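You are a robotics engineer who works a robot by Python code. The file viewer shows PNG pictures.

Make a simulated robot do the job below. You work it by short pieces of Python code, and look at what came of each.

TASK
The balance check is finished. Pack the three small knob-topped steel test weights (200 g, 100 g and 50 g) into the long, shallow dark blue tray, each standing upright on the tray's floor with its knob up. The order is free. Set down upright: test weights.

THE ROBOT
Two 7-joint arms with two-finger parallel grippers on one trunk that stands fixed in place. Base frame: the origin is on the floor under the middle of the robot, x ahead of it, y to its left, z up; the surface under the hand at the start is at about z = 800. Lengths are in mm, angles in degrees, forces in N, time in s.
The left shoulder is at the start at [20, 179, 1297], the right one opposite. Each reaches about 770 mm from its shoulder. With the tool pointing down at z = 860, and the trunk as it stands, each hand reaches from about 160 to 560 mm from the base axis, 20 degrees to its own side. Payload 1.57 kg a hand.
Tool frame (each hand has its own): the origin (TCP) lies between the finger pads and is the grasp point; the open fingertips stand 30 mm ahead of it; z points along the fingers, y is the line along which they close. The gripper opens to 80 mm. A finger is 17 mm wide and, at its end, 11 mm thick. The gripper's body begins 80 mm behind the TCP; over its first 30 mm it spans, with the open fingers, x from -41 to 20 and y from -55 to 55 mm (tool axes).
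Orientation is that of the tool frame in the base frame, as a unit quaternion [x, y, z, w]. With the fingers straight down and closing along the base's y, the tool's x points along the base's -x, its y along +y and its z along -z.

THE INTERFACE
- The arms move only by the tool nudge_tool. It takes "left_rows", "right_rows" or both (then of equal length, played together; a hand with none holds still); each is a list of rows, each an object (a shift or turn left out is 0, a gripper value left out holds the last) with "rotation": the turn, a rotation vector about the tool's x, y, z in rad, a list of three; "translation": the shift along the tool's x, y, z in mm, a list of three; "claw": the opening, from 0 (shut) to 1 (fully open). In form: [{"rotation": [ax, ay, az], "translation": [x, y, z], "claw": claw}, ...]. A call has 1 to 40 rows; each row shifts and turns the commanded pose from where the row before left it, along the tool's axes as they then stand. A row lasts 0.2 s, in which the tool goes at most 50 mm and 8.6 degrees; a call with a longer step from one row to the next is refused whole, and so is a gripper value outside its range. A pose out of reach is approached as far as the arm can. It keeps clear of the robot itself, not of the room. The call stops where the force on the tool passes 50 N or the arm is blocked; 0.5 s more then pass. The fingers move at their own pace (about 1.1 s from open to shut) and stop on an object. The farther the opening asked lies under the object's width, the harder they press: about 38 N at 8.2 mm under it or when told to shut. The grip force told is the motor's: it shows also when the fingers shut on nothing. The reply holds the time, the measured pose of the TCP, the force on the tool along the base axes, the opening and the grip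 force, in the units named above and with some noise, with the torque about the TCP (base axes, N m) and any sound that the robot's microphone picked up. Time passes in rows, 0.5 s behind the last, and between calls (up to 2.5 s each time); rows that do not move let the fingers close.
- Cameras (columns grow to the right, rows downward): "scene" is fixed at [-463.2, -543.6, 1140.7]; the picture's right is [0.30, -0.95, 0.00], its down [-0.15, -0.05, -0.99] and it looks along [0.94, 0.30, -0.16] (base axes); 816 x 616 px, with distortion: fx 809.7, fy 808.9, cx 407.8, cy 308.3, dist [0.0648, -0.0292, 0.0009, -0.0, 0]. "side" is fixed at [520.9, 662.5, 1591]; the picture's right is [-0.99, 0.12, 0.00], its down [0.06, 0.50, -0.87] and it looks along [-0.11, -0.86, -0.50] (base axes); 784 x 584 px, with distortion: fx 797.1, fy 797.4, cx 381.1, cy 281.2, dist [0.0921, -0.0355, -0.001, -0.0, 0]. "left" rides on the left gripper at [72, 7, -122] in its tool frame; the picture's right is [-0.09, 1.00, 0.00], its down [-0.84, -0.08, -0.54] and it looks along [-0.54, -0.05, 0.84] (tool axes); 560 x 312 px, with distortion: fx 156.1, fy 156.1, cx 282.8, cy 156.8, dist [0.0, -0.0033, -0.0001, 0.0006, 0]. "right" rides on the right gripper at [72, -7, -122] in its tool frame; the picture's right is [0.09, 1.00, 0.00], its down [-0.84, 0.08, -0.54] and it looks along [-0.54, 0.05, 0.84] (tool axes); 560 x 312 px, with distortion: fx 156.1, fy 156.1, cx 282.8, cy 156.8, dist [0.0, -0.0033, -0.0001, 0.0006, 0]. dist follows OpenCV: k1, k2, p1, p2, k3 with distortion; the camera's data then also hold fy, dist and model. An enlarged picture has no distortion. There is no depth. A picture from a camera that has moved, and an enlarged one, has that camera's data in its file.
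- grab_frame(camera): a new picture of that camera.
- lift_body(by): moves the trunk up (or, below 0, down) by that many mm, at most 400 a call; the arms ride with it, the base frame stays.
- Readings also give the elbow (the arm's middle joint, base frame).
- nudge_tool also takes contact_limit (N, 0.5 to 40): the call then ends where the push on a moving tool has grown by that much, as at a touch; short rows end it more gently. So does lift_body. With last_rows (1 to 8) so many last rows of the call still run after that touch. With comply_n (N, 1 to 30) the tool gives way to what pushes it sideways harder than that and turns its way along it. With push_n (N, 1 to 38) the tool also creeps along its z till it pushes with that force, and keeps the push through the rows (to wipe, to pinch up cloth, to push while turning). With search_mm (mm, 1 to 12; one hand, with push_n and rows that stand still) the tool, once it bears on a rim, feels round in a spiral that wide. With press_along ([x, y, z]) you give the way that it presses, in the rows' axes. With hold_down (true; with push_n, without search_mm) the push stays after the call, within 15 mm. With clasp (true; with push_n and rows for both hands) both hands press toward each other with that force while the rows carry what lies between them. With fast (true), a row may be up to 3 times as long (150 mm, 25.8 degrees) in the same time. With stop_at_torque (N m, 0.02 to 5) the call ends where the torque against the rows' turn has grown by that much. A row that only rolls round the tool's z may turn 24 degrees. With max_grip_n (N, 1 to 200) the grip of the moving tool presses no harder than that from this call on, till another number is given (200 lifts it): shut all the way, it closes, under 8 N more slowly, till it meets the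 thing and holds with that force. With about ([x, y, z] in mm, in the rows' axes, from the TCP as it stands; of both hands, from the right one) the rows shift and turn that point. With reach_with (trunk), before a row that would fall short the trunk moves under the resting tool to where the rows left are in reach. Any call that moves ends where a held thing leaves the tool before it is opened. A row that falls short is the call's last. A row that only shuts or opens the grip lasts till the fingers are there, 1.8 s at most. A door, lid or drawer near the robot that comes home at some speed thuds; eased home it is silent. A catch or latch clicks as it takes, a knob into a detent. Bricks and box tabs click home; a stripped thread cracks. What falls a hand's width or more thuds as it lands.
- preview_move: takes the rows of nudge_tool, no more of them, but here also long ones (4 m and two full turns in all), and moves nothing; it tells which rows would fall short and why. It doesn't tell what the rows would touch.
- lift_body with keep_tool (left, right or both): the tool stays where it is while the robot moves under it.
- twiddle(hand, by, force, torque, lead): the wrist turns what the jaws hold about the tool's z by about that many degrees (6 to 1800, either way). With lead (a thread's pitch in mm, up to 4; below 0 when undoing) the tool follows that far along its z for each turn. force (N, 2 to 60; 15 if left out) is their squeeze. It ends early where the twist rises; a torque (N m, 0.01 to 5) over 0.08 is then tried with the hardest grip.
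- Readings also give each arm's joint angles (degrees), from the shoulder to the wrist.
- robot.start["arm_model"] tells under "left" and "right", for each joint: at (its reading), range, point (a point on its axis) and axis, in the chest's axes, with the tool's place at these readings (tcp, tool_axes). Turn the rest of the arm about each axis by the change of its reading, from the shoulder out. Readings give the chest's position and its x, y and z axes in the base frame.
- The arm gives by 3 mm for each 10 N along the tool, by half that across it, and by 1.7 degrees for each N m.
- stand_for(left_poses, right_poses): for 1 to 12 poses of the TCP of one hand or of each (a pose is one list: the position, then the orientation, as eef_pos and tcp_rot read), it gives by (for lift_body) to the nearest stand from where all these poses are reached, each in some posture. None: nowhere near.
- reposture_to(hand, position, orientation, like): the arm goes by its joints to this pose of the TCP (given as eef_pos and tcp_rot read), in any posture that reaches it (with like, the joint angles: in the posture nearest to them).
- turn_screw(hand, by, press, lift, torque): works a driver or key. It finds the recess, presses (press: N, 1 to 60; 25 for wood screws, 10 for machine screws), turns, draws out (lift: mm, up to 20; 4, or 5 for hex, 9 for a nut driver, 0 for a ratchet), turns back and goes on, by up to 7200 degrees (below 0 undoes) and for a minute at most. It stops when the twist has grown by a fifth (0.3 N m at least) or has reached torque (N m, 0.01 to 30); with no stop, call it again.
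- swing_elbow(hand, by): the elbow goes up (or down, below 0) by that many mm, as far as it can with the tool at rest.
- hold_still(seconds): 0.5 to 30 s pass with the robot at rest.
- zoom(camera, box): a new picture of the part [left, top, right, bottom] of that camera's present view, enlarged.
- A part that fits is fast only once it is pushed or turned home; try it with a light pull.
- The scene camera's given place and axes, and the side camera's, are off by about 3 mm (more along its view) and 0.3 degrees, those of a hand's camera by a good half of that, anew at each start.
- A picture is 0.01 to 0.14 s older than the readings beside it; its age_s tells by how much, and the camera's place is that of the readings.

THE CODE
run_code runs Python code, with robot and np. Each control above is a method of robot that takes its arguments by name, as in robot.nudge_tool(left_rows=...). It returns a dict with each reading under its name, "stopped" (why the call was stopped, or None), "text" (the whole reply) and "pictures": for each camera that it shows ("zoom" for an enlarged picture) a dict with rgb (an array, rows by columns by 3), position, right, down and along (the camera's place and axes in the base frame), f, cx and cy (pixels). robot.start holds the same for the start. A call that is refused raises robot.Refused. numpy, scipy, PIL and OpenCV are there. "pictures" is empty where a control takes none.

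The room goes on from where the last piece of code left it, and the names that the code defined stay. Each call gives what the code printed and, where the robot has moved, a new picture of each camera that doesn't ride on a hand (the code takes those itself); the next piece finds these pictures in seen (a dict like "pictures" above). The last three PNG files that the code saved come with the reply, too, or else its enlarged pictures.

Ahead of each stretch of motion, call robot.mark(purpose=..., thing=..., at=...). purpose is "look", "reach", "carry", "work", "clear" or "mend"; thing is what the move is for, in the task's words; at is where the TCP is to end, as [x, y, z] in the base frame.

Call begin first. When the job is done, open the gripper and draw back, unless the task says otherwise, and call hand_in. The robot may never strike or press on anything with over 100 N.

Request:
begin()

```text
The code runs in /workdir/runs/start0.
time: 0.0
left_eef_pos: [397.8, -53.5, 1094.1]
left_tcp_rot: [0.0, 1.0, 0.0, 0.0]
left_wrist_force: [0.7, 0.5, -1.2]
left_wrist_torque: [0.03, 0.01, -0.01]
left_finger_gap: 79.8
left_grip_force: 0.0
left_joint angles: [86.1, 9.9, -83.4, 87.7, -94.1, 95.7, -102.6]
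left_elbow: [310.8, 201.0, 1278.2]
right_eef_pos: [130.2, -508.2, 1146.8]
right_tcp_rot: [0.0, 1.0, 0.0, 0.0]
right_wrist_force: [-0.3, -0.7, 0.0]
right_wrist_torque: [0.0, 0.0, -0.02]
right_finger_gap: 80.0
right_grip_force: 0.0
right_joint angles: [88.2, 18.5, 77.3, 114.3, 86.0, 102.8, 47.0]
right_elbow: [286.6, -297.6, 1292.7]
trunk travel left (down, up): [-350.0, 220.0]
chest position: [1.0, 1.2, 1296.5]
chest axes: [[1.0, 0.0002, 0.0], [-0.0002, 1.0, 0.0], [0.0, 0.0, 1.0]]
at 0 s; pictures: scene, side
```

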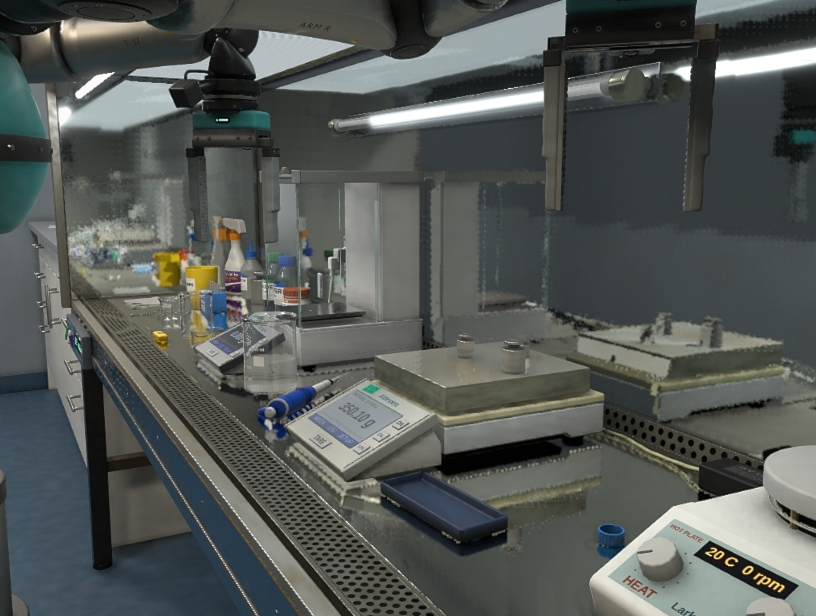

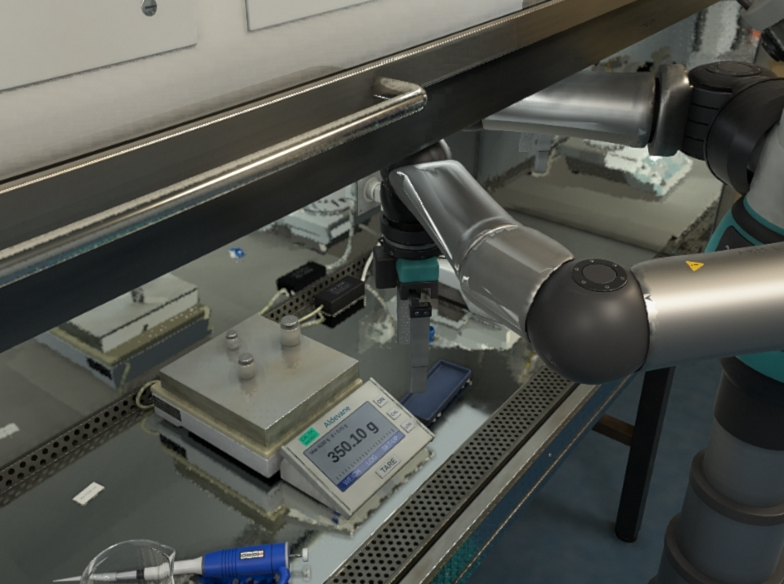

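```python
from PIL import Image
print(robot.start.keys())
print(robot.start["arm_model"])
for k,v in robot.start["pictures"].items():
    print(k,{a:b for a,b in v.items() if a!='rgb'})
z1=robot.zoom(camera="scene",box=[430,305,566,407])
z2=robot.zoom(camera="side",box=[200,295,332,393])
z3=robot.zoom(camera="scene",box=[360,440,530,568])
for i,z in enumerate([z1,z2,z3]):
    p=z['pictures']['zoom']; print({a:b for a,b in p.items() if a!='rgb'}, p['rgb'].shape)
    Image.fromarray(p['rgb']).save(f'z{i}.png')
```

```text
dict_keys(['stopped', 'text', 'time', 'left_eef_pos', 'left_tcp_rot', 'left_wrist_force', 'left_wrist_torque', 'left_finger_gap', 'left_grip_force', 'left_joint angles', 'left_elbow', 'right_eef_pos', 'right_tcp_rot', 'right_wrist_force', 'right_wrist_torque', 'right_finger_gap', 'right_grip_force', 'right_joint angles', 'right_elbow', 'trunk travel left (down, up)', 'chest position', 'chest axes', 'pictures', 'arm_model'])
{'left': {'at': [86.12, 9.87, -83.44, 87.67, -94.08, 95.72, -102.61], 'range': [[-66.0, 170.0], [-23.0, 147.0], [-147.0, 147.0], [2.0, 144.0], [-164.0, 164.0], [-115.0, 115.0], [-172.0, 172.0]], 'point': [[20.0, 113.2, 0.0], [20.0, 179.2, 0.0], [105.9, 194.2, -5.8], [311.3, 201.4, -16.5], [357.6, 123.9, -10.0], [397.3, -53.6, 8.2], [397.3, -53.6, -46.8]], 'axis': [[0.0, -1.0, 0.0], [0.0677, 0.0, 0.9977], [-0.9829, -0.1714, 0.0667], [-0.0478, -0.1125, -0.9925], [-0.2175, 0.971, -0.0996], [0.9758, 0.2186, -0.0001], [0.0001, 0.0, 1.0]], 'slides': [False, False, False, False, False, False, False], 'tcp': [397.3, -53.6, -201.8], 'tool_axes': [[-1.0, -0.0002, 0.0001], [-0.0002, 1.0, 0.0], [-0.0001, 0.0, -1.0]]}, 'right': {'at': [88.24, 18.53, 77.26, 114.25, 86.0, 102.8, 46.96], 'range': [[-66.0, 170.0], [-23.0, 147.0], [-147.0, 147.0], [2.0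, 144.0], [-164.0, 164.0], [-115.0, 115.0], [-172.0, 172.0]], 'point': [[20.0, -113.2, 0.0], [20.0, -179.2, 0.0], [102.8, -207.0, -2.5], [287.4, -298.0, -2.0], [251.1, -378.2, 19.0], [129.4, -508.5, 59.5], [129.4, -508.5, 4.5]], 'axis': [[0.0, -1.0, 0.0], [-0.0306, 0.0, -0.9995], [0.9477, -0.3179, -0.0291], [-0.0999, -0.209, -0.9728], [-0.6656, -0.7126, 0.2215], [0.7308, -0.6826, 0.0], [0.0, 0.0, -1.0]], 'slides': [False, False, False, False, False, False, False], 'tcp': [129.4, -508.5, -150.5], 'tool_axes': [[-1.0, 0.0001, 0.0], [0.0001, 1.0, 0.0], [0.0, 0.0, -1.0]]}}
scene {'position': array([-463.2, -543.6, 1140.7]), 'right': array([ 0.3001, -0.9539,  0.    ]), 'down': array([-0.1507, -0.0474, -0.9875]), 'along': array([ 0.9419,  0.2963, -0.1579]), 'f': 809.7, 'cx': 407.8, 'cy': 308.3, 'fy': 808.9, 'dist': array([ 0.0648, -0.0292,  0.0009, -0.    ,  0.    ]), 'model': 'radial', 'age_s': 0.096}
right {'position': array([  57.9, -515.3, 1267.9]), 'right': array([-0.0922,  0.9957, -0.0015]), 'down': array([0.8368, 0.0783, 0.5419]), 'along': array([ 0.5397,  0.0488, -0.8405]), 'f': 156.1, 'cx': 282.8, 'cy': 156.8, 'fy': 156.1, 'dist': array([ 0.    , -0.0033, -0.0001,  0.0006,  0.    ]), 'model': 'radial', 'age_s': 0.109}
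left {'position': array([ 325.1,  -45.9, 1215.7]), 'right': array([9.110e-02, 9.959e-01, 1.000e-04]), 'down': array([ 0.8369, -0.0765,  0.5419]), 'along': array([ 0.5397, -0.0493, -0.8404]), 'f': 156.1, 'cx': 282.8, 'cy': 156.8, 'fy': 156.1, 'dist': array([ 0.    , -0.0033, -0.0001,  0.0006,  0.    ]), 'model': 'radial', 'age_s': 0.091}
side {'position': array([ 520.9,  662.5, 1591. ]), 'right': array([-0.9922,  0.1244,  0.    ]), 'down': array([ 0.0623,  0.4972, -0.8654]), 'along': array([-0.1077, -0.8587, -0.5011]), 'f': 797.1, 'cx': 381.1, 'cy': 281.2, 'fy': 797.4, 'dist': array([ 0.0921, -0.0355, -0.001 , -0.    ,  0.    ]), 'model': 'radial', 'age_s': 0.108}
{'position': array([-463.2, -543.6, 1140.7]), 'right': array([ 0.3001, -0.9539,  0.    ]), 'down': array([-0.1507, -0.0474, -0.9875]), 'along': array([ 0.9419,  0.2963, -0.1579]), 'f': 4857.9, 'cx': -132.1, 'cy': 20.0, 'age_s': 0.096} (612, 816, 3)
{'position': array([ 520.9,  662.5, 1591. ]), 'right': array([-0.9922,  0.1244,  0.    ]), 'down': array([ 0.0623,  0.4972, -0.8654]), 'along': array([-0.1077, -0.8587, -0.5011]), 'f': 4759.5, 'cx': 1076.5, 'cy': -81.9, 'age_s': 0.108} (585, 784, 3)
{'position': array([-463.2, -543.6, 1140.7]), 'right': array([ 0.3001, -0.9539,  0.    ]), 'down': array([-0.1507, -0.0474, -0.9875]), 'along': array([ 0.9419,  0.2963, -0.1579]), 'f': 3897.4, 'cx': 229.6, 'cy': -631.5, 'age_s': 0.096} (612, 816, 3)
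at 0 s; pictures: z0.png, z1.png, z2.png
```

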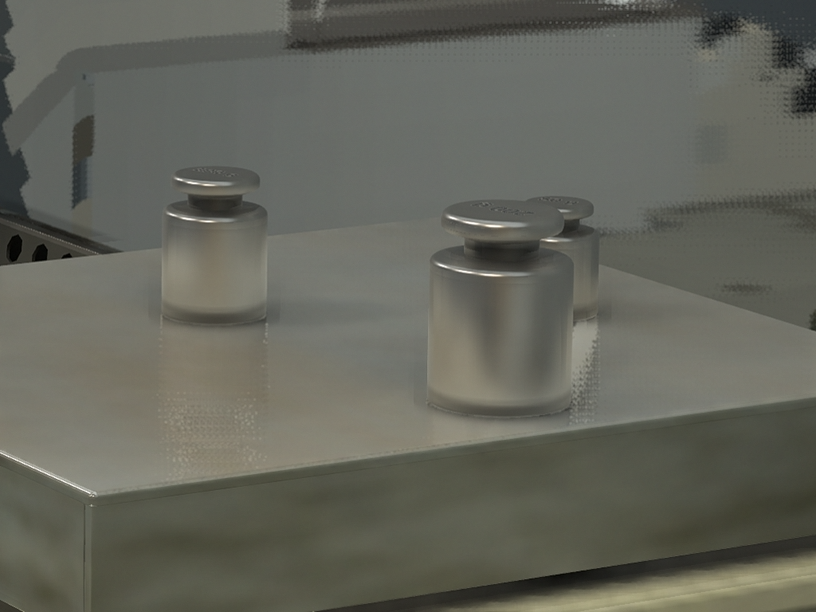

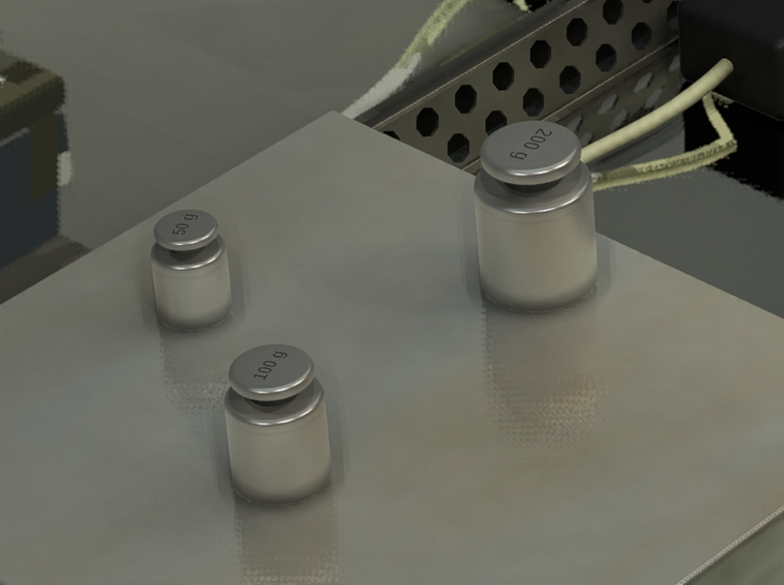

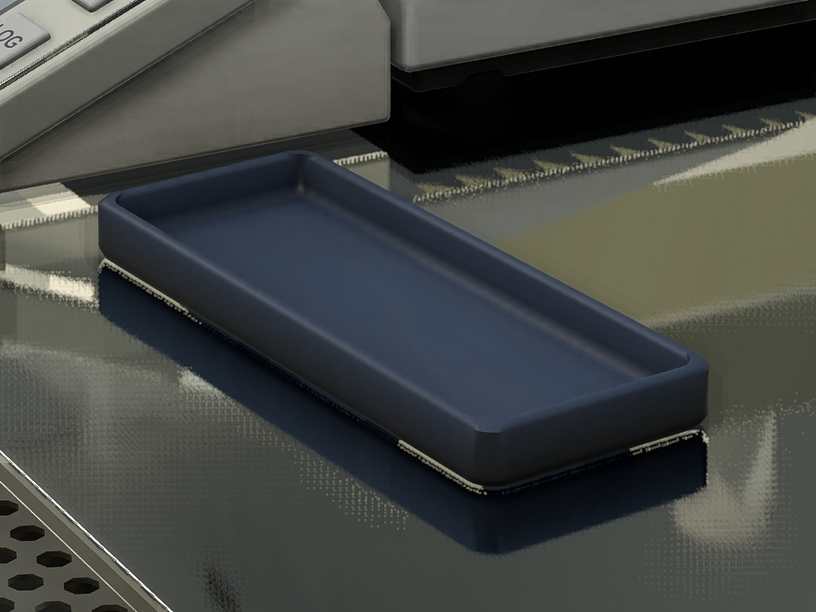

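```python
Z=[z['pictures']['zoom'] for z in (z1,z2,z3)]
z4=robot.zoom(camera="side",box=[370,340,502,438])['pictures']['zoom']
Image.fromarray(z4['rgb']).save('z4.png'); print({a:b for a,b in z4.items() if a!='rgb'})
L0=robot.grab_frame(camera="left")['pictures']['left']
R0=robot.grab_frame(camera="right")['pictures']['right']
Image.fromarray(L0['rgb']).resize((1120,624),Image.LANCZOS).save('l0.png')
Image.fromarray(R0['rgb']).resize((1120,624),Image.LANCZOS).save('r0.png')
def ray(p,u,v):
    import cv2
    x=(u-p['cx'])/p['f']; y=(v-p['cy'])/p.get('fy',p['f'])
    if 'dist' in p:
        K=np.array([[p['f'],0,p['cx']],[0,p['fy'],p['cy']],[0,0,1]])
        x,y=cv2.undistortPoints(np.array([[[u,v]]],float),K,np.array(p['dist'],float))[0,0]
    d=x*np.array(p['right'])+y*np.array(p['down'])+np.array(p['along'])
    return np.array(p['position'],float),d/np.linalg.norm(d)
def tri(*rs):
    A=np.zeros((3,3));b=np.zeros(3)
    for o,d in rs:
        M=np.eye(3)-np.outer(d,d);A+=M;b+=M@o
    X=np.linalg.solve(A,b)
    return X,[round(float(np.linalg.norm(np.cross(X-o,d))),1) for o,d in rs]
def onz(r,z):
    o,d=r; return o+d*(z-o[2])/d[2]
def proj(p,X):
    import cv2
    q=np.array(X,float)-p['position']; c=np.array([q@p['right'],q@p['down'],q@p['along']])
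    if 'dist' in p:
        K=np.array([[p['f'],0,p['cx']],[0,p['fy'],p['cy']],[0,0,1]])
        return cv2.projectPoints(c[None],np.zeros(3),np.zeros(3),K,np.array(p['dist'],float))[0][0,0]
    return np.array([p['cx']+p['f']*c[0]/c[2],p['cy']+p['f']*c[1]/c[2]])
for n,a,b in [('200',(503,211),(531,148)),('100',(216,174),(271,367)),('50',(558,203),(186,226))]:
    print(n,tri(ray(Z[0],*a),ray(Z[1],*b)))
```

```text
{'position': array([ 520.9,  662.5, 1591. ]), 'right': array([-0.9922,  0.1244,  0.    ]), 'down': array([ 0.0623,  0.4972, -0.8654]), 'along': array([-0.1077, -0.8587, -0.5011]), 'f': 4744.6, 'cx': 66.0, 'cy': -347.4, 'age_s': 0.108}
200 (array([ 532.82787264, -368.06156249,  936.40728443]), [3.9, 3.9])
100 (array([ 597.44022383, -290.85965501,  928.24609168]), [3.7, 3.7])
50 (array([ 620.78641001, -365.46183802,  921.4216448 ]), [3.7, 3.7])
at 0 s; pictures: z4.png, l0.png, r0.png
```

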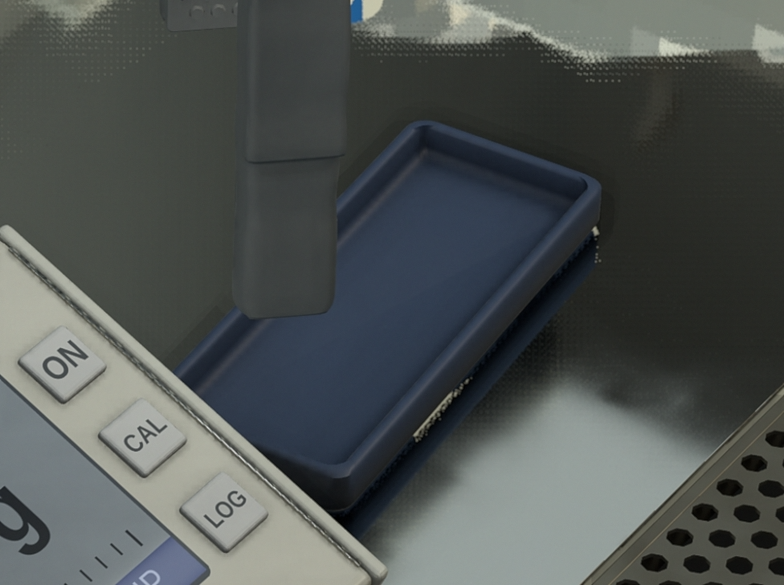

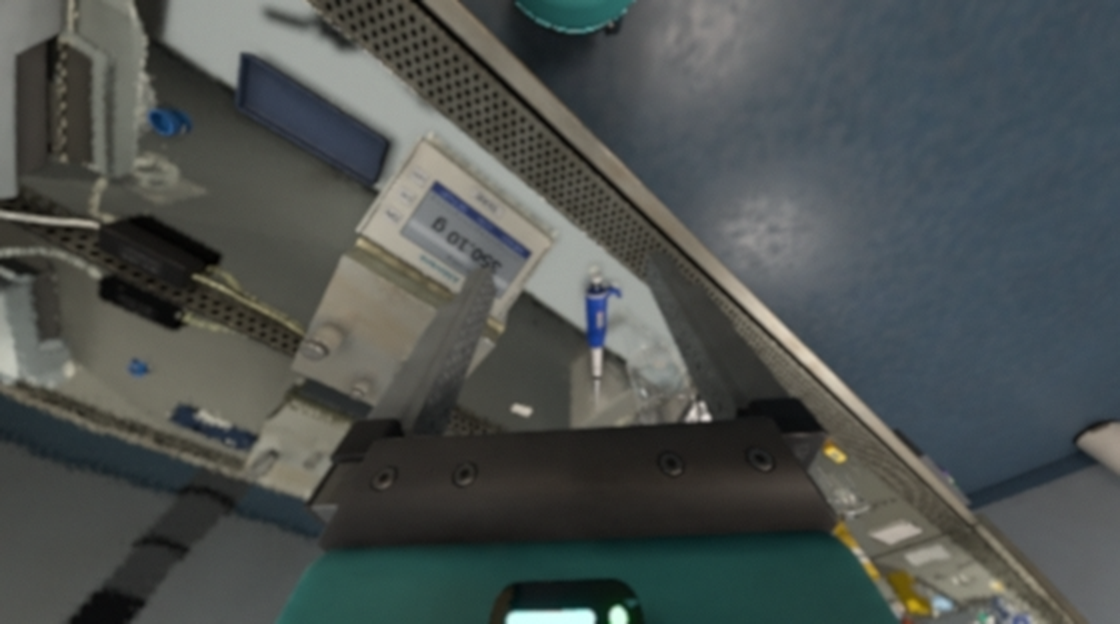

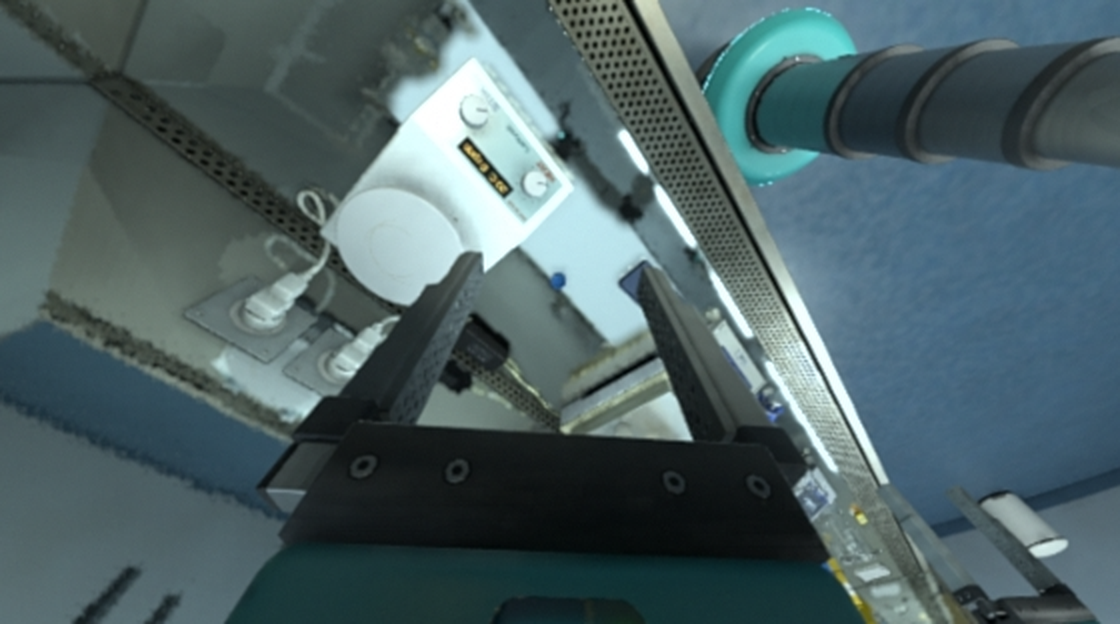

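```python
for n,a,b in [('far -y',(700,362),(424,124)),('near -y',(487,428),(595,184)),('near +y',(106,199),(346,472))]:
    print(n,tri(ray(Z[2],*a),ray(z4,*b)))
S0=robot.grab_frame(camera="scene")['pictures']['scene']
D0=robot.grab_frame(camera="side")['pictures']['side']
Image.fromarray(S0['rgb']).resize((1632,1232),Image.LANCZOS).save('s0.png')
Image.fromarray(D0['rgb']).resize((1568,1168),Image.LANCZOS).save('d0.png')
```

```text
far -y (array([ 287.14247601, -406.23852317,  810.57442813]), [3.5, 3.5])
near -y (array([ 245.54299717, -371.95003898,  810.15301163]), [2.8, 2.8])
near +y (array([ 335.61193879, -260.03676962,  811.02134459]), [3.5, 3.5])
at 0 s; pictures: s0.png, d0.png
```

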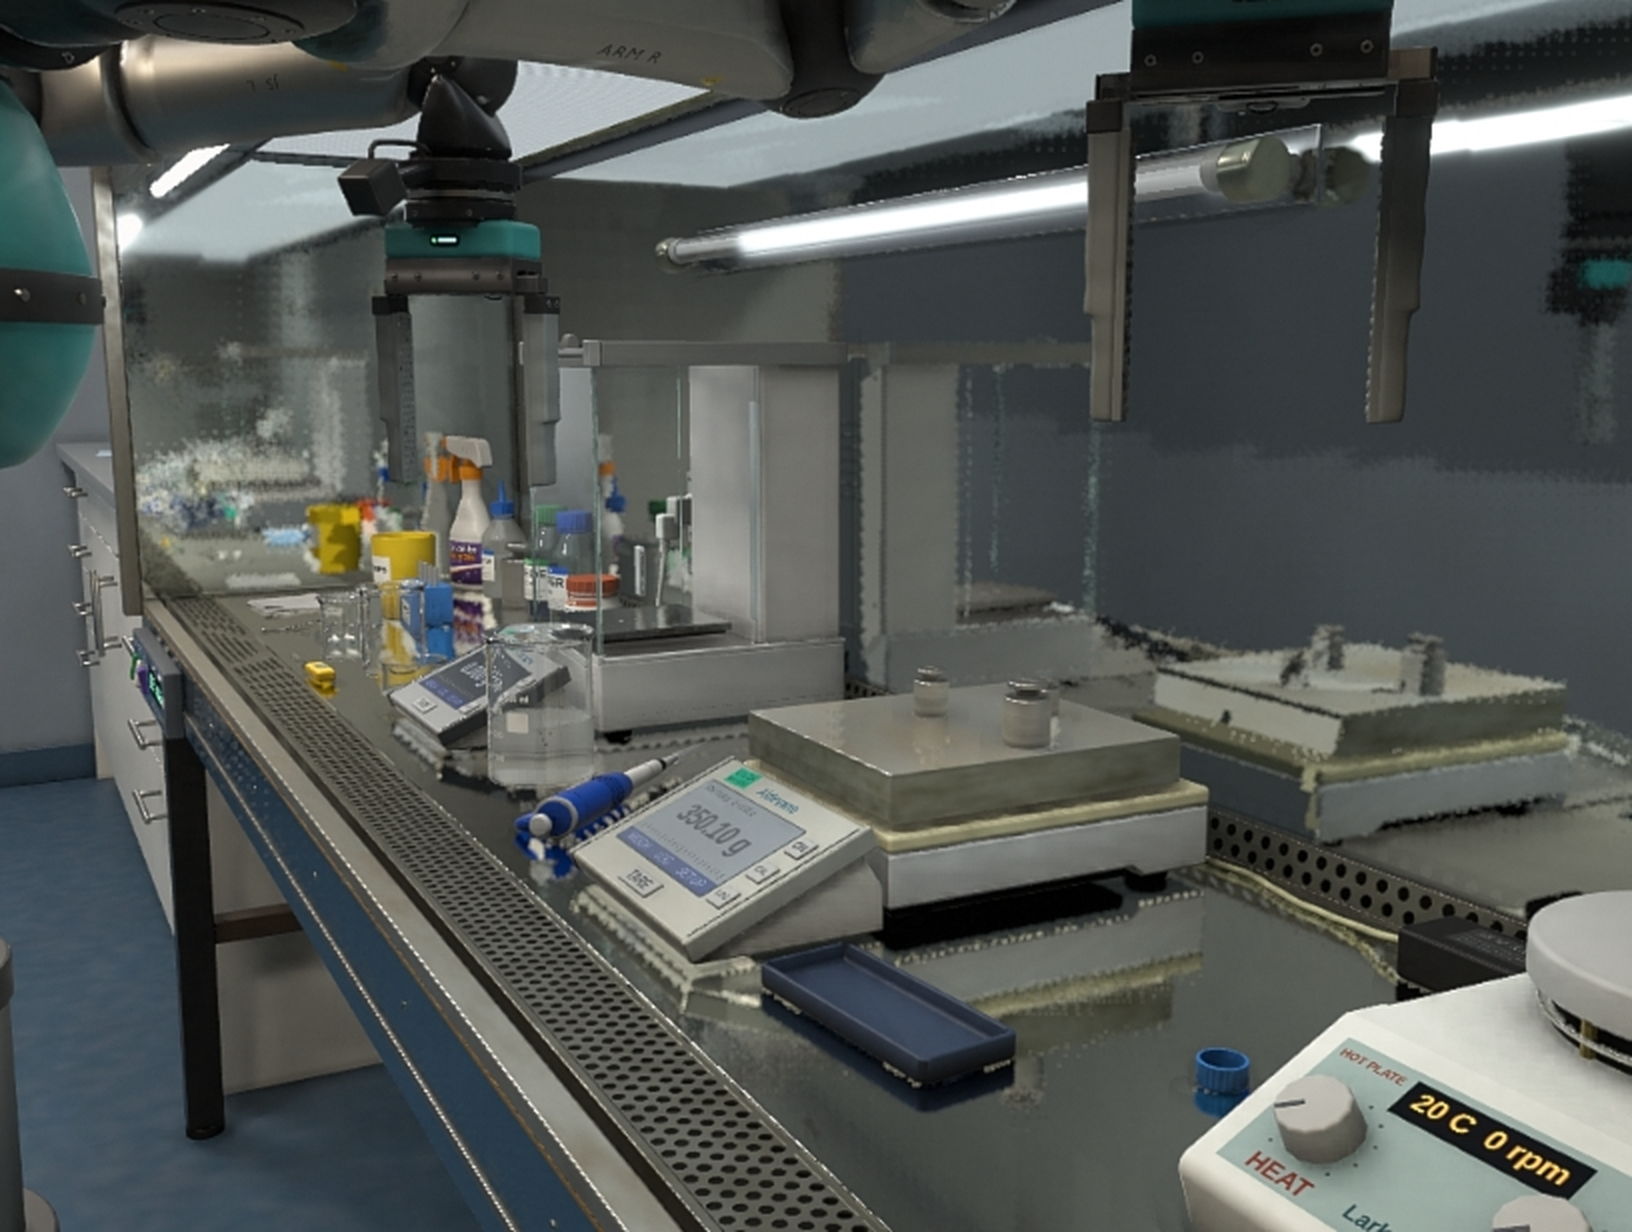

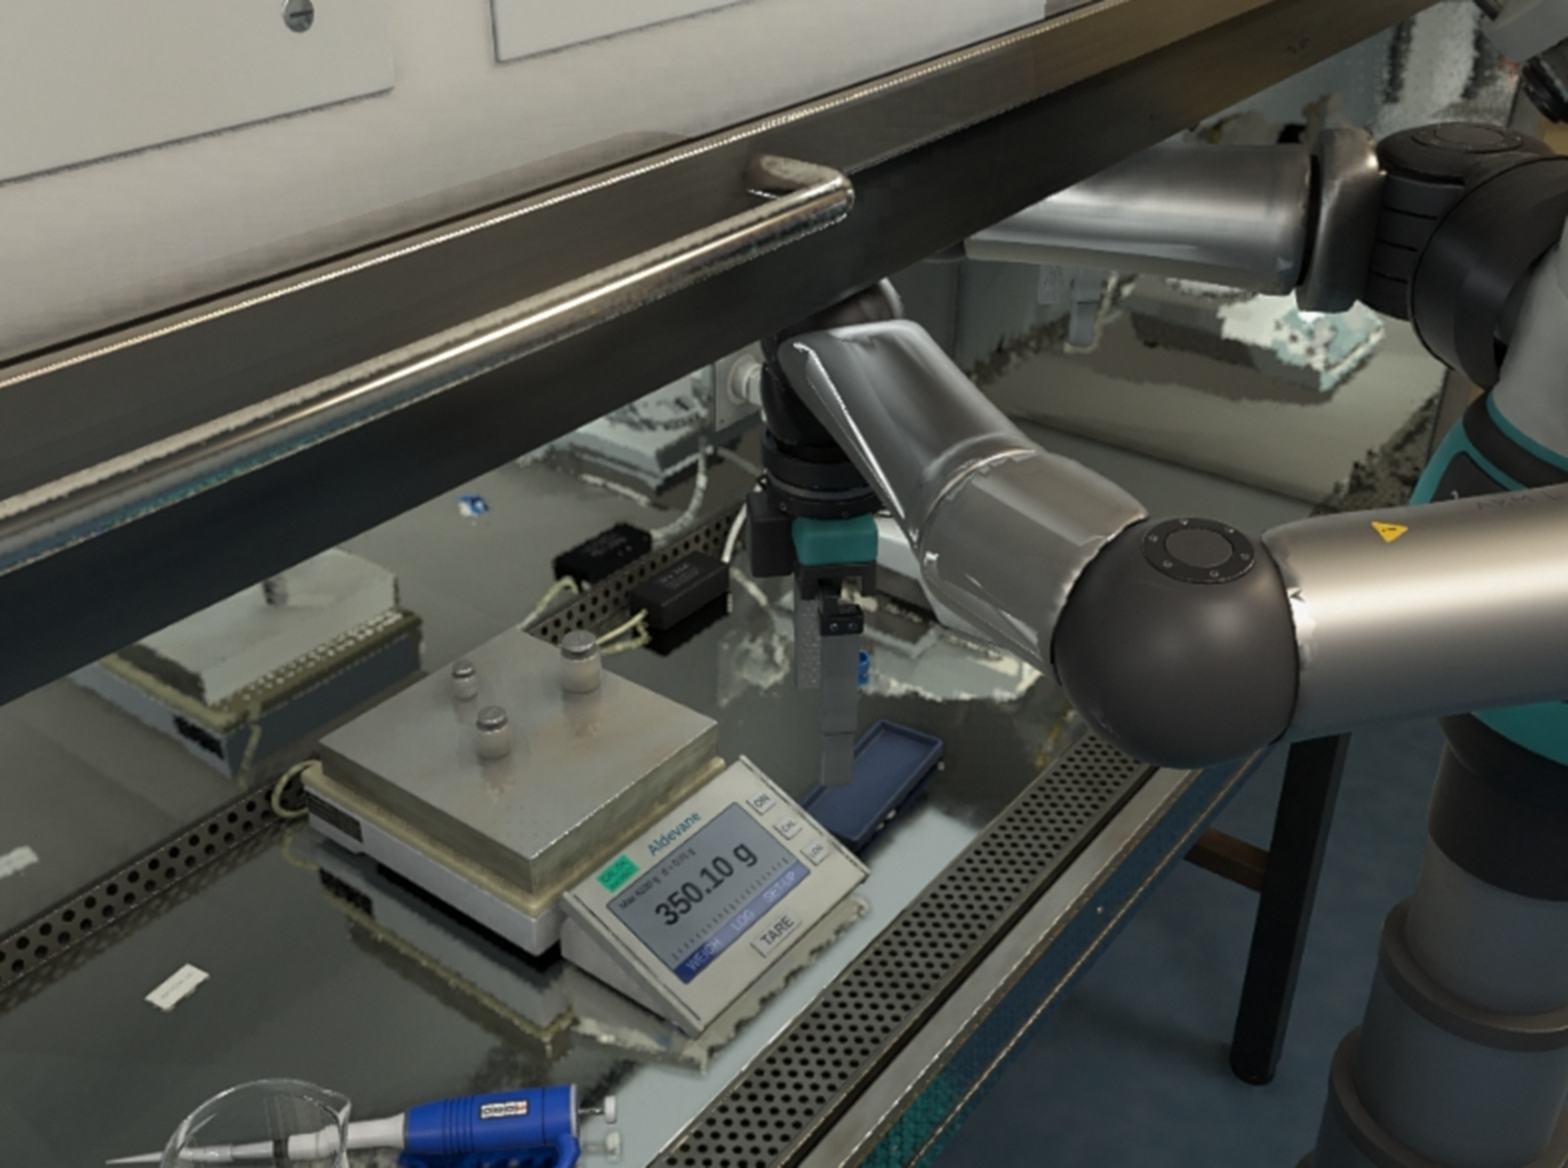

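```python
from scipy.spatial.transform import Rotation as Rot
np.set_printoptions(precision=1,suppress=True)
def D(u,v): return ray(D0,u/2-.25,v/2-.25)
def S(u,v): return ray(S0,u/2-.25,v/2-.25)
e1=onz(D(780,1168),798);e2=onz(D(1185,785),798);e3=onz(S(640,1232),798);e4=onz(S(145,625),798)
print('front edge',e1,e2,e3,e4)
t=(e4-e3);t/=np.linalg.norm(t);n=np.array([t[1],-t[0],0]);print('dir',np.degrees(np.arctan2(t[1],t[0])),[float(e@n) for e in (e1,e2,e3,e4)])
def onpl(r,n,c):
    o,d=r; return o+d*(c-o@n)/(d@n)
for c in (100,130,160,190,220):
    print(c,[onpl(D(*p),n,c) for p in [(0,705),(760,335),(1440,0)]], onpl(S(120,170),n,c))
print('pan corners',tri(S(893,777),D(718,722)),tri(S(750,712),D(531,859)),tri(S(1180,738),D(521,629)))
print('display',tri(S(873,828),D(743,756)),tri(S(688,948),D(869,873)),tri(S(573,855),D(697,1032)))
print('cap',tri(S(1222,1057),D(862,657)))
AM=robot.start['arm_model']
def fk(hand,q,chest=np.array([1,1.2,1296.5])):
    m=AM[hand];R=np.eye(3);p=np.zeros(3);pts=[]
    for i in range(7):
        a=np.array(m['axis'][i]);a/=np.linalg.norm(a);c=np.array(m['point'][i])
        pts.append(R@c+p+chest)
        Ri=Rot.from_rotvec(a*np.radians(q[i]-m['at'][i])).as_matrix()
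        p=R@(c-Ri@c)+p;R=R@Ri
    return R@np.array(m['tcp'])+p+chest,R@np.array(m['tool_axes']).T,pts
print(fk('right',AM['right']['at']))
```

```text
front edge [429.7  18.4 798. ] [  61.1 -304.8  798. ] [  88.9 -296.9  798. ] [1261.8  905.9  798. ]
dir 45.72098585866516 [294.8237936011263, 256.54153888605, 270.8930951077814, 270.8930951077814]
100 [array([ 600.1,  472.2, 1465.3]), array([ 482.5,  351.5, 1464.7]), array([ 174.5,   35.8, 1460.8])] [ -73.8 -218.9 1191.4]
130 [array([ 612.7,  442.1, 1445.4]), array([ 476.4,  302.3, 1444.7]), array([ 119.7,  -63.4, 1440.2])] [ 150.4  -32.  1220.6]
160 [array([ 625.2,  412. , 1425.5]), array([ 470.3,  253.1, 1424.7]), array([  64.9, -162.6, 1419.6])] [ 374.5  154.9 1249.8]
190 [array([ 637.7,  381.8, 1405.6]), array([ 464.2,  203.9, 1404.7]), array([  10.1, -261.8, 1399. ])] [ 598.7  341.8 1279. ]
220 [array([ 650.3,  351.7, 1385.7]), array([ 458.1,  154.7, 1384.7]), array([ -44.7, -360.9, 1378.4])] [ 822.9  528.7 1308.2]
pan corners (array([ 434.4, -306.5,  894.4]), [3.3, 3.3]) (array([ 572.1, -167.6,  895.5]), [3.1, 3.1]) (array([ 580.7, -458.2,  894.4]), [4.8, 4.8])
display (array([ 416.9, -298.9,  867.4]), [3.7, 3.7]) (array([ 334.6, -215.8,  815.4]), [3.0, 3.0]) (array([471.8, -79.6, 815.4]), [2.5, 2.5])
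cap (array([ 287.2, -505.4,  810.9]), [4.2, 4.2])
(array([ 130.4, -507.3, 1146. ]), array([[-1.,  0.,  0.],
       [ 0.,  1.,  0.],
       [ 0.,  0., -1.]]), [array([  21. , -112. , 1296.5]), array([  21. , -178. , 1296.5]), array([ 103.8, -205.8, 1294. ]), array([ 288.4, -296.8, 1294.5]), array([ 252.1, -377. , 1315.5]), array([ 130.4, -507.3, 1356. ]), array([ 130.4, -507.3, 1301. ])])
at 0 s; pictures: none, as the robot has not moved
```

```python
from scipy.optimize import least_squares
def Rtool(az,tilt,roll=0):
    a=np.radians(az);t=np.radians(tilt)
    h=np.array([np.cos(a),np.sin(a),0]);y=np.array([-np.sin(a),np.cos(a),0])
    z=h*np.sin(t)+np.array([0,0,-1])*np.cos(t)
    return np.c_[np.cross(y,z),y,z]@Rot.from_euler('z',roll,degrees=True).as_matrix()
rng_=np.array(AM['right']['range'])
def ik(P,R,q0,dz=0,fix3=None):
    ch=np.array([1,1.2,1296.5+dz])
    def f(q):
        p,r,_=fk('right',q,ch)
        e=[*(p-P),*(200*Rot.from_matrix(r@R.T).as_rotvec())]
        e+=list(0.003*(q-q0))
        if fix3 is not None:e.append(q[2]-fix3)
        return e
    s=least_squares(f,np.clip(q0,rng_[:,0]+.1,rng_[:,1]-.1),bounds=(rng_[:,0],rng_[:,1]))
    return s.x,np.linalg.norm(s.fun[:6]),fk('right',s.x,ch)[2]
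q0=np.array(AM['right']['at'])
for dz in (0,-100):
  for name,G,az in [('50',(621,-365,906),-20),('200',(533,-368,910),-25),('tray+',(338,-300,815),-39),('tray-',(285,-368,815),-39)]:
    R=Rtool(az,30);P=np.array(G)-20*R[:,2]
    for j3 in (140,110,80,40,0,-40,-80):
        q,e,pts=ik(P,R,np.array([70,10,j3,70,j3,70,0.]),dz,j3)
        if e<2: print(dz,name,q,'elbow',pts[3])
```

```text
0 50 [ 83.1   4.2 140.   37.9  65.1  27.4 156.2] elbow [ 305.5 -217.3 1240.4]
0 50 [ 75.1  -1.5 110.   37.9  97.5  37.9 153.2] elbow [ 300.5 -197.2 1212.2]
0 50 [ 65.5  -2.3  80.   37.9 123.   47.7 158.5] elbow [ 288.9 -194.2 1179.9]
0 50 [ 54.4   4.2  40.   37.9 154.7  56.9 171.8] elbow [ 268.6 -217.4 1145.6]
0 50 [ 49.8  16.5   0.   37.9   6.4 -59.2   8.2] elbow [ 252.6 -260.7 1138. ]
0 50 [  54.4   28.   -40.    37.9 -143.8   54.3 -156.9] elbow [ 249.5 -298.9 1159.4]
0 50 [  65.5   33.6  -80.    37.9 -116.4   45.1 -146.9] elbow [ 257.9 -315.9 1194.1]
0 200 [ 94.5  -6.3 140.   78.2 114.7  25.  106. ] elbow [ 313.3 -164.  1297.8]
0 200 [ 77.9 -17.8 110.   78.2 124.3  43.9 124.6] elbow [ 298.1 -114.3 1227.2]
0 200 [ 59.  -19.4  80.   78.2 136.9  58.7 140.8] elbow [ 266.9 -107.7 1154.3]
0 200 [ 36.1  -6.3  40.   78.2 159.5  73.6 166.6] elbow [ 210.4 -164.1 1073.9]
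0 200 [  36.1   46.   -40.    78.2 -145.9   66.1 -133.1] elbow [ 165.6 -374.9 1135.4]
0 200 [  59.    54.5  -80.    78.2 -132.5   54.2 -117.4] elbow [ 187.8 -399.1 1202. ]
-100 50 [100.5  -0.4 140.   55.7  65.2  31.2 149.1] elbow [ 311.4 -194.3 1228.4]
-100 50 [ 88.7  -8.7 110.   55.7  96.7  46.5 145.3] elbow [ 312.6 -160.4 1180.2]
-100 50 [ 74.8  -9.9  80.   55.7 120.4  60.6 151.1] elbow [ 303.8 -155.6 1124.8]
-100 50 [ 58.4  -0.4  40.   55.7 152.1  74.8 167. ] elbow [ 280.6 -194.3 1062.5]
-100 50 [  58.4   35.5  -40.    55.7 -141.5   71.  -152.5] elbow [ 243.5 -332.2 1085.4]
-100 50 [  74.8   42.8  -80.    55.7 -117.2   58.8 -141.5] elbow [ 246.6 -355.7 1140.4]
-100 200 [110.9  -8.3 140.   88.7  97.9  27.1 115.2] elbow [ 300.4 -153.8 1280. ]
-100 200 [ 92.  -21.3 110.   88.7 113.2  50.4 125.4] elbow [ 302.2  -97.1 1196.5]
-100 200 [ 70.8 -23.   80.   88.7 127.3  68.8 137.7] elbow [ 286.1  -89.9 1109.4]
-100 200 [ 44.9  -8.3  40.   88.7 153.2  88.9 162. ] elbow [ 241.7 -153.9 1005.9]
-100 200 [  32.6   27.8   -2.    88.8 -164.    93.  -157.4] elbow [ 183.7 -313.2  994.3]
-100 200 [  44.9   52.3  -40.    88.7 -138.3   79.3 -132.5] elbow [ 172.2 -397.5 1075.7]
-100 200 [  70.8   60.7  -80.    88.7 -125.    66.  -120.2] elbow [ 180.1 -418.4 1146.5]
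-100 tray+ [   8.9   61.3  -40.   128.3 -160.2   87.9  -87.8] elbow [  66.5 -424.8 1046. ]
-100 tray+ [  42.5   69.6  -80.   128.3 -154.8   81.4  -72. ] elbow [ 110.8 -441.3 1105.9]
-100 tray- [ 92.  -15.4 140.  132.4 162.4  59.3  70.7] elbow [ 307.2 -118.2 1184.9]
-100 tray- [ -33.1   64.    -0.   132.4 -160.5   75.7  -96.9] elbow [ -25.  -439.8 1074.2]
-100 tray- [  -4.5   85.4  -40.   132.4 -159.5   67.5  -73.6] elbow [  39.4 -466.8 1153.3]
-100 tray- [  34.    86.9  -80.   132.4 -159.6   66.4  -70.4] elbow [  49.5 -467.3 1163.3]
at 0 s; pictures: none, as the robot has not moved
```

```python
def best(G,az,tilt,dz,roll=0,j3s=(140,125,110,95,80,65)):
    R=Rtool(az,tilt,roll);P=np.array(G)-20*R[:,2];out=[]
    for j3 in j3s:
        q,e,pts=ik(P,R,np.array([85,10,j3,90,100,60,90. if roll==0 else -90.]),dz,j3)
        if e<1 and abs(q[2]-j3)<1: out.append((float(np.min(np.minimum(q-rng_[:,0],rng_[:,1]-q))),q,pts[3]))
    return max(out,key=lambda o:o[0]) if out else None
for dz in (0,-80):
  for tilt in (15,28):
    for az in (-130,-100,-70,-40,-10):
        for name,G in [('tray+',(338,-300,815)),('tray-',(285,-368,815))]:
            b=best(G,az,tilt,dz,j3s=(140,125,110,90,70))
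            print(dz,tilt,az,name,None if b is None else (round(b[0]),b[1],b[2]))
```

```text
0 15 -130 tray+ None
0 15 -130 tray- None
0 15 -100 tray+ None
0 15 -100 tray- None
0 15 -70 tray+ None
0 15 -70 tray- (7, array([ 82.5, -12.1, 140. , 106.7, 136.4,  34.6, 126.3]), array([ 304.2, -134.6, 1237.2]))
0 15 -40 tray+ (1, array([ 83.3, -21.9, 140. , 105.5, 139. ,  37. , 104.8]), array([ 293.5,  -86.2, 1242.7]))
0 15 -40 tray- (7, array([ 81.3,  -8.4, 140. , 109.1, 143.1,  45.8,  87.9]), array([ 305.1, -153.4, 1231.1]))
0 15 -10 tray+ (6, array([ 82.9, -16.6, 140. , 106. , 138.9,  47.1,  70.7]), array([ 300.5, -112.3, 1240. ]))
0 15 -10 tray- (10, array([ 68.9, -13.2, 125. , 107.7, 142. ,  65.8,  72.5]), array([ 284.6, -134. , 1177.4]))
0 28 -130 tray+ None
0 28 -130 tray- None
0 28 -100 tray+ None
0 28 -100 tray- None
0 28 -70 tray+ None
0 28 -70 tray- None
0 28 -40 tray+ None
0 28 -40 tray- None
0 28 -10 tray+ (1, array([ 76.5, -19.1, 140. , 111.1, 162.6,  60.1,  57. ]), array([ 289.3,  -99.7, 1209.9]))
0 28 -10 tray- (7, array([ 73.3,  -3.7, 140. , 111.4, 157.4,  70.6,  48. ]), array([ 294.2, -177.5, 1191.8]))
-80 15 -130 tray+ None
-80 15 -130 tray- None
-80 15 -100 tray+ None
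-80 15 -100 tray- None
-80 15 -70 tray+ None
-80 15 -70 tray- (7, array([ 98. , -12.4, 140. , 119.7, 128.4,  34.9, 123.9]), array([ 309.6, -133.4, 1234.9]))
-80 15 -40 tray+ None
-80 15 -40 tray- (7, array([ 97.8,  -7. , 140. , 122.2, 134.9,  44.9,  83.4]), array([ 312.5, -160.4, 1234.7]))
-80 15 -10 tray+ (5, array([ 97.7, -18.1, 140. , 119. , 130. ,  48.7,  70.5]), array([ 303.8, -104.8, 1232.9]))
-80 15 -10 tray- (10, array([ 84. , -12.7, 125. , 120.8, 131.4,  68. ,  67.3]), array([ 307. , -136.6, 1170.3]))
-80 28 -130 tray+ None
-80 28 -130 tray- None
-80 28 -100 tray+ None
-80 28 -100 tray- None
-80 28 -70 tray+ None
-80 28 -70 tray- None
-80 28 -40 tray+ None
-80 28 -40 tray- (3, array([ 89.3, -15.2, 140. , 128.6, 161.4,  56.8,  73.8]), array([ 306.5, -119.1, 1191.2]))
-80 28 -10 tray+ (2, array([ 90.9, -20.5, 140. , 125.5, 153.8,  63.3,  56.4]), array([ 300.5,  -93. , 1199.4]))
-80 28 -10 tray- (9, array([ 75. , -13.9, 125. , 125.9, 152.3,  82.6,  60.5]), array([ 295.2, -130.5, 1126. ]))
at 0 s; pictures: none, as the robot has not moved
```

```python
from PIL import ImageDraw
def pose(r,h='right'):
    return np.array(r[h+'_eef_pos'],float),Rot.from_quat(r[h+'_tcp_rot']).as_matrix(),r[h+'_finger_gap']
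def zoomat(cam,X,w=100):
    p={'scene':S0,'side':D0}.get(cam) or robot.grab_frame(camera=cam)['pictures'][cam]
    u,v=proj(p,X);H,W=p['rgb'].shape[:2];h=w*H/W
    l=int(np.clip(u-w/2,0,W-w));t=int(np.clip(v-h/2,0,H-h))
    return robot.zoom(camera=cam,box=[l,t,l+w,int(t+h)])['pictures']['zoom']
def fingers(P,R,g):
    L=[]
    for s in (1,-1):
        c=[P+R@np.array([x,s*y,30]) for x,y in [(-8.5,g/2),(8.5,g/2),(8.5,g/2+11),(-8.5,g/2+11)]]
        L+=[(c[i],c[(i+1)%4]) for i in range(4)]+[(a,a-25*R[:,2]) for a in c]
    return L
def draw(p,L,name,col=(255,0,0),L2=(),sc=1):
    im=Image.fromarray(p['rgb']);im=im.resize((im.width*sc,im.height*sc),Image.LANCZOS);d=ImageDraw.Draw(im)
    for LL,c in ((L,col),(L2,(0,255,0))):
        for a,b in LL: d.line([tuple((proj(p,a)+.5)*sc-.5),tuple((proj(p,b)+.5)*sc-.5)],fill=c,width=1)
    im.save(name)
PL,RL,gL=pose(robot.start,'left');PR,RR,gR=pose(robot.start)
a=zoomat('scene',PL+[0,0,-20],136);b=zoomat('side',PL+[0,0,-10],132);c=zoomat('scene',PR+[0,0,-15],190)
draw(a,fingers(PL,RL,gL),'a.png');draw(b,fingers(PL,RL,gL),'b.png');draw(c,fingers(PR,RR,gR),'c.png')
```

```text
at 0 s; pictures: a.png, b.png, c.png
```

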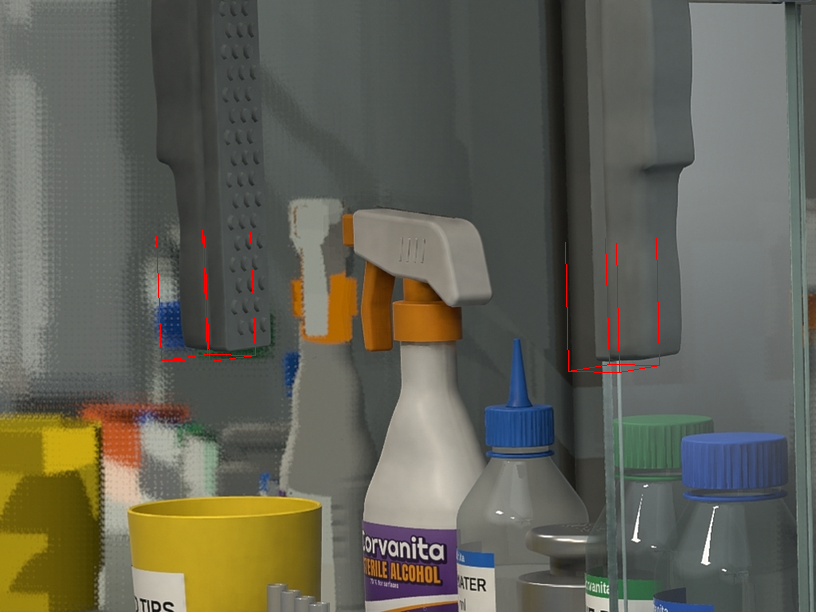

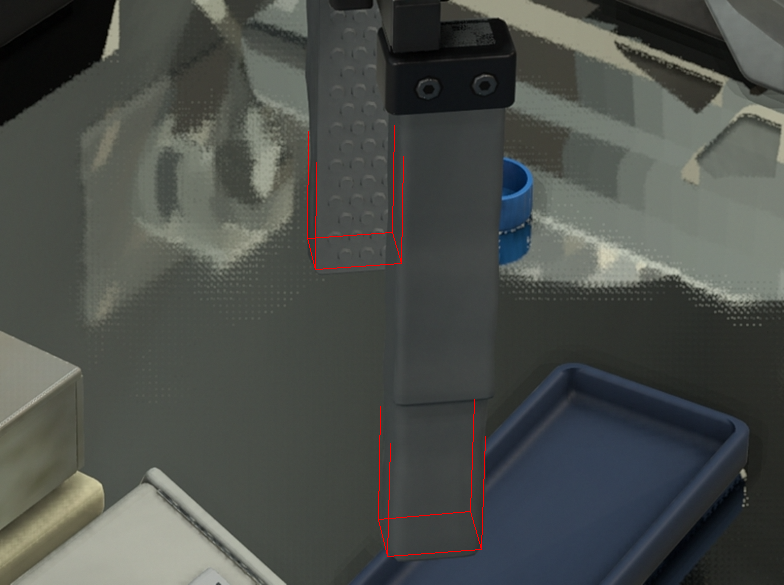

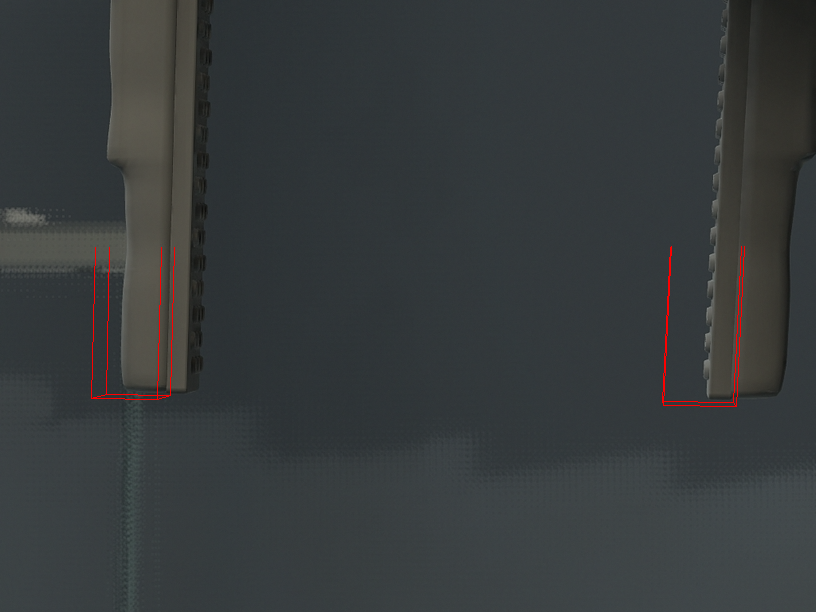

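```python
def corr(p,x):
    q=dict(p);Rr=Rot.from_rotvec(np.radians(x[3:6])).as_matrix()
    q['position']=np.array(p['position'])+x[:3]
    for k in('right','down','along'):q[k]=Rr@np.array(p[k])
    return q
tipL=PL+[0,0,-30];tipR=PR+[0,0,-30]
known=[('scene',a,tipL,proj(a,tipL)+[22,-9],0.8),('side',b,tipL,proj(b,tipL)+[3,4],0.8),('scene',c,tipR,proj(c,tipR)+[37,-8],0.8)]
ties={'w200':[('scene',Z[0],(503,211),.4),('side',Z[1],(531,148),.4)],
'w100':[('scene',Z[0],(216,174),.4),('side',Z[1],(271,367),.4)],
'w50':[('scene',Z[0],(558,203),.5),('side',Z[1],(186,226),.4)],
't1':[('scene',Z[2],(700,362),1),('side',z4,(424,124),1),('left',L0,(245/2,55/2),3)],
't2':[('scene',Z[2],(487,428),1),('side',z4,(595,184),1)],
't3':[('scene',Z[2],(106,199),1),('side',z4,(346,472),1),('left',L0,(389/2,142/2),3)],
'p1':[('scene',Z[0],(92,497),1),('side',D0,(718/2-.25,722/2-.25),1)],
'd1':[('scene',S0,(873/2-.25,828/2-.25),1.2),('side',D0,(743/2-.25,756/2-.25),1.2)],
'd2':[('scene',S0,(688/2-.25,948/2-.25),1.2),('side',D0,(869/2-.25,873/2-.25),1.2)],
'd3':[('scene',S0,(573/2-.25,855/2-.25),1.2),('side',D0,(697/2-.25,1032/2-.25),1.2)]}
ties['t1']=ties['t1'][:2];ties['t3']=ties['t3'][:2]
def BA():
    names=list(ties);X0=[tri(*[ray(p,*uv) for _,p,uv,_ in ties[k]])[0] for k in names]
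    def res(x):
        C={'scene':x[:6],'side':x[6:12],'hand':np.zeros(6)};r=list(x[:12]/np.tile([2.5,2.5,2.5,.25,.25,.25],2))
        def e(cam,p,X,uv,s):
            q=corr(p,C[cam]);return (proj(q,X)-uv)*np.linalg.norm(X-q['position'])/p['f']/s
        for cam,p,X,uv,s in known:r+=list(e(cam,p,X,uv,s))
        for i,k in enumerate(names):
            for cam,p,uv,s in ties[k]:r+=list(e(cam,p,x[12+3*i:15+3*i],np.array(uv),s))
        return r
    s=least_squares(res,np.r_[np.zeros(12),np.ravel(X0)])
    return {'scene':s.x[:6],'side':s.x[6:12]},{k:s.x[12+3*i:15+3*i] for i,k in enumerate(names)},s
C,PT,s=BA();print({k:np.round(v,2).tolist() for k,v in C.items()},PT,s.cost)
def circ(c,r,n=32):
    P=[np.array(c)+r*np.array([np.cos(t),np.sin(t),0]) for t in np.linspace(0,2*np.pi,n+1)];return list(zip(P[:-1],P[1:]))
WD={'w200':(14,39,11.8),'w100':(11,31,9.2),'w50':(8.9,24.5,7.4)}
def wmodel(top,k):
    r,h,rk=WD[k];top=np.array(top);return circ(top,rk)+circ(top-[0,0,h],r)+circ(top-[0,0,h*.27],r)
LW=sum([wmodel(PT[k],k) for k in WD],[])
draw(corr(Z[0],C['scene']),LW,'a.png');draw(corr(Z[1],C['side']),LW,'b.png')
```

```text
{'scene': [2.1, 4.23, -0.24, 0.04, 0.14, 0.11], 'side': [0.13, 1.38, 0.09, -0.13, -0.04, 0.01]} {'w200': array([ 532.7, -364.1,  937.2]), 'w100': array([ 597. , -287. ,  928.9]), 'w50': array([ 620.4, -361.4,  922.2]), 't1': array([ 287.1, -402.8,  811.9]), 't2': array([ 245.4, -368.7,  811.5]), 't3': array([ 335.2, -257. ,  812.1]), 'p1': array([ 434.1, -301.8,  895.9]), 'd1': array([ 416.6, -295.5,  868.3]), 'd2': array([ 334.1, -213. ,  816.4]), 'd3': array([470.9, -77. , 816.1])} 4.448032835260845
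at 0 s; pictures: a.png, b.png
```

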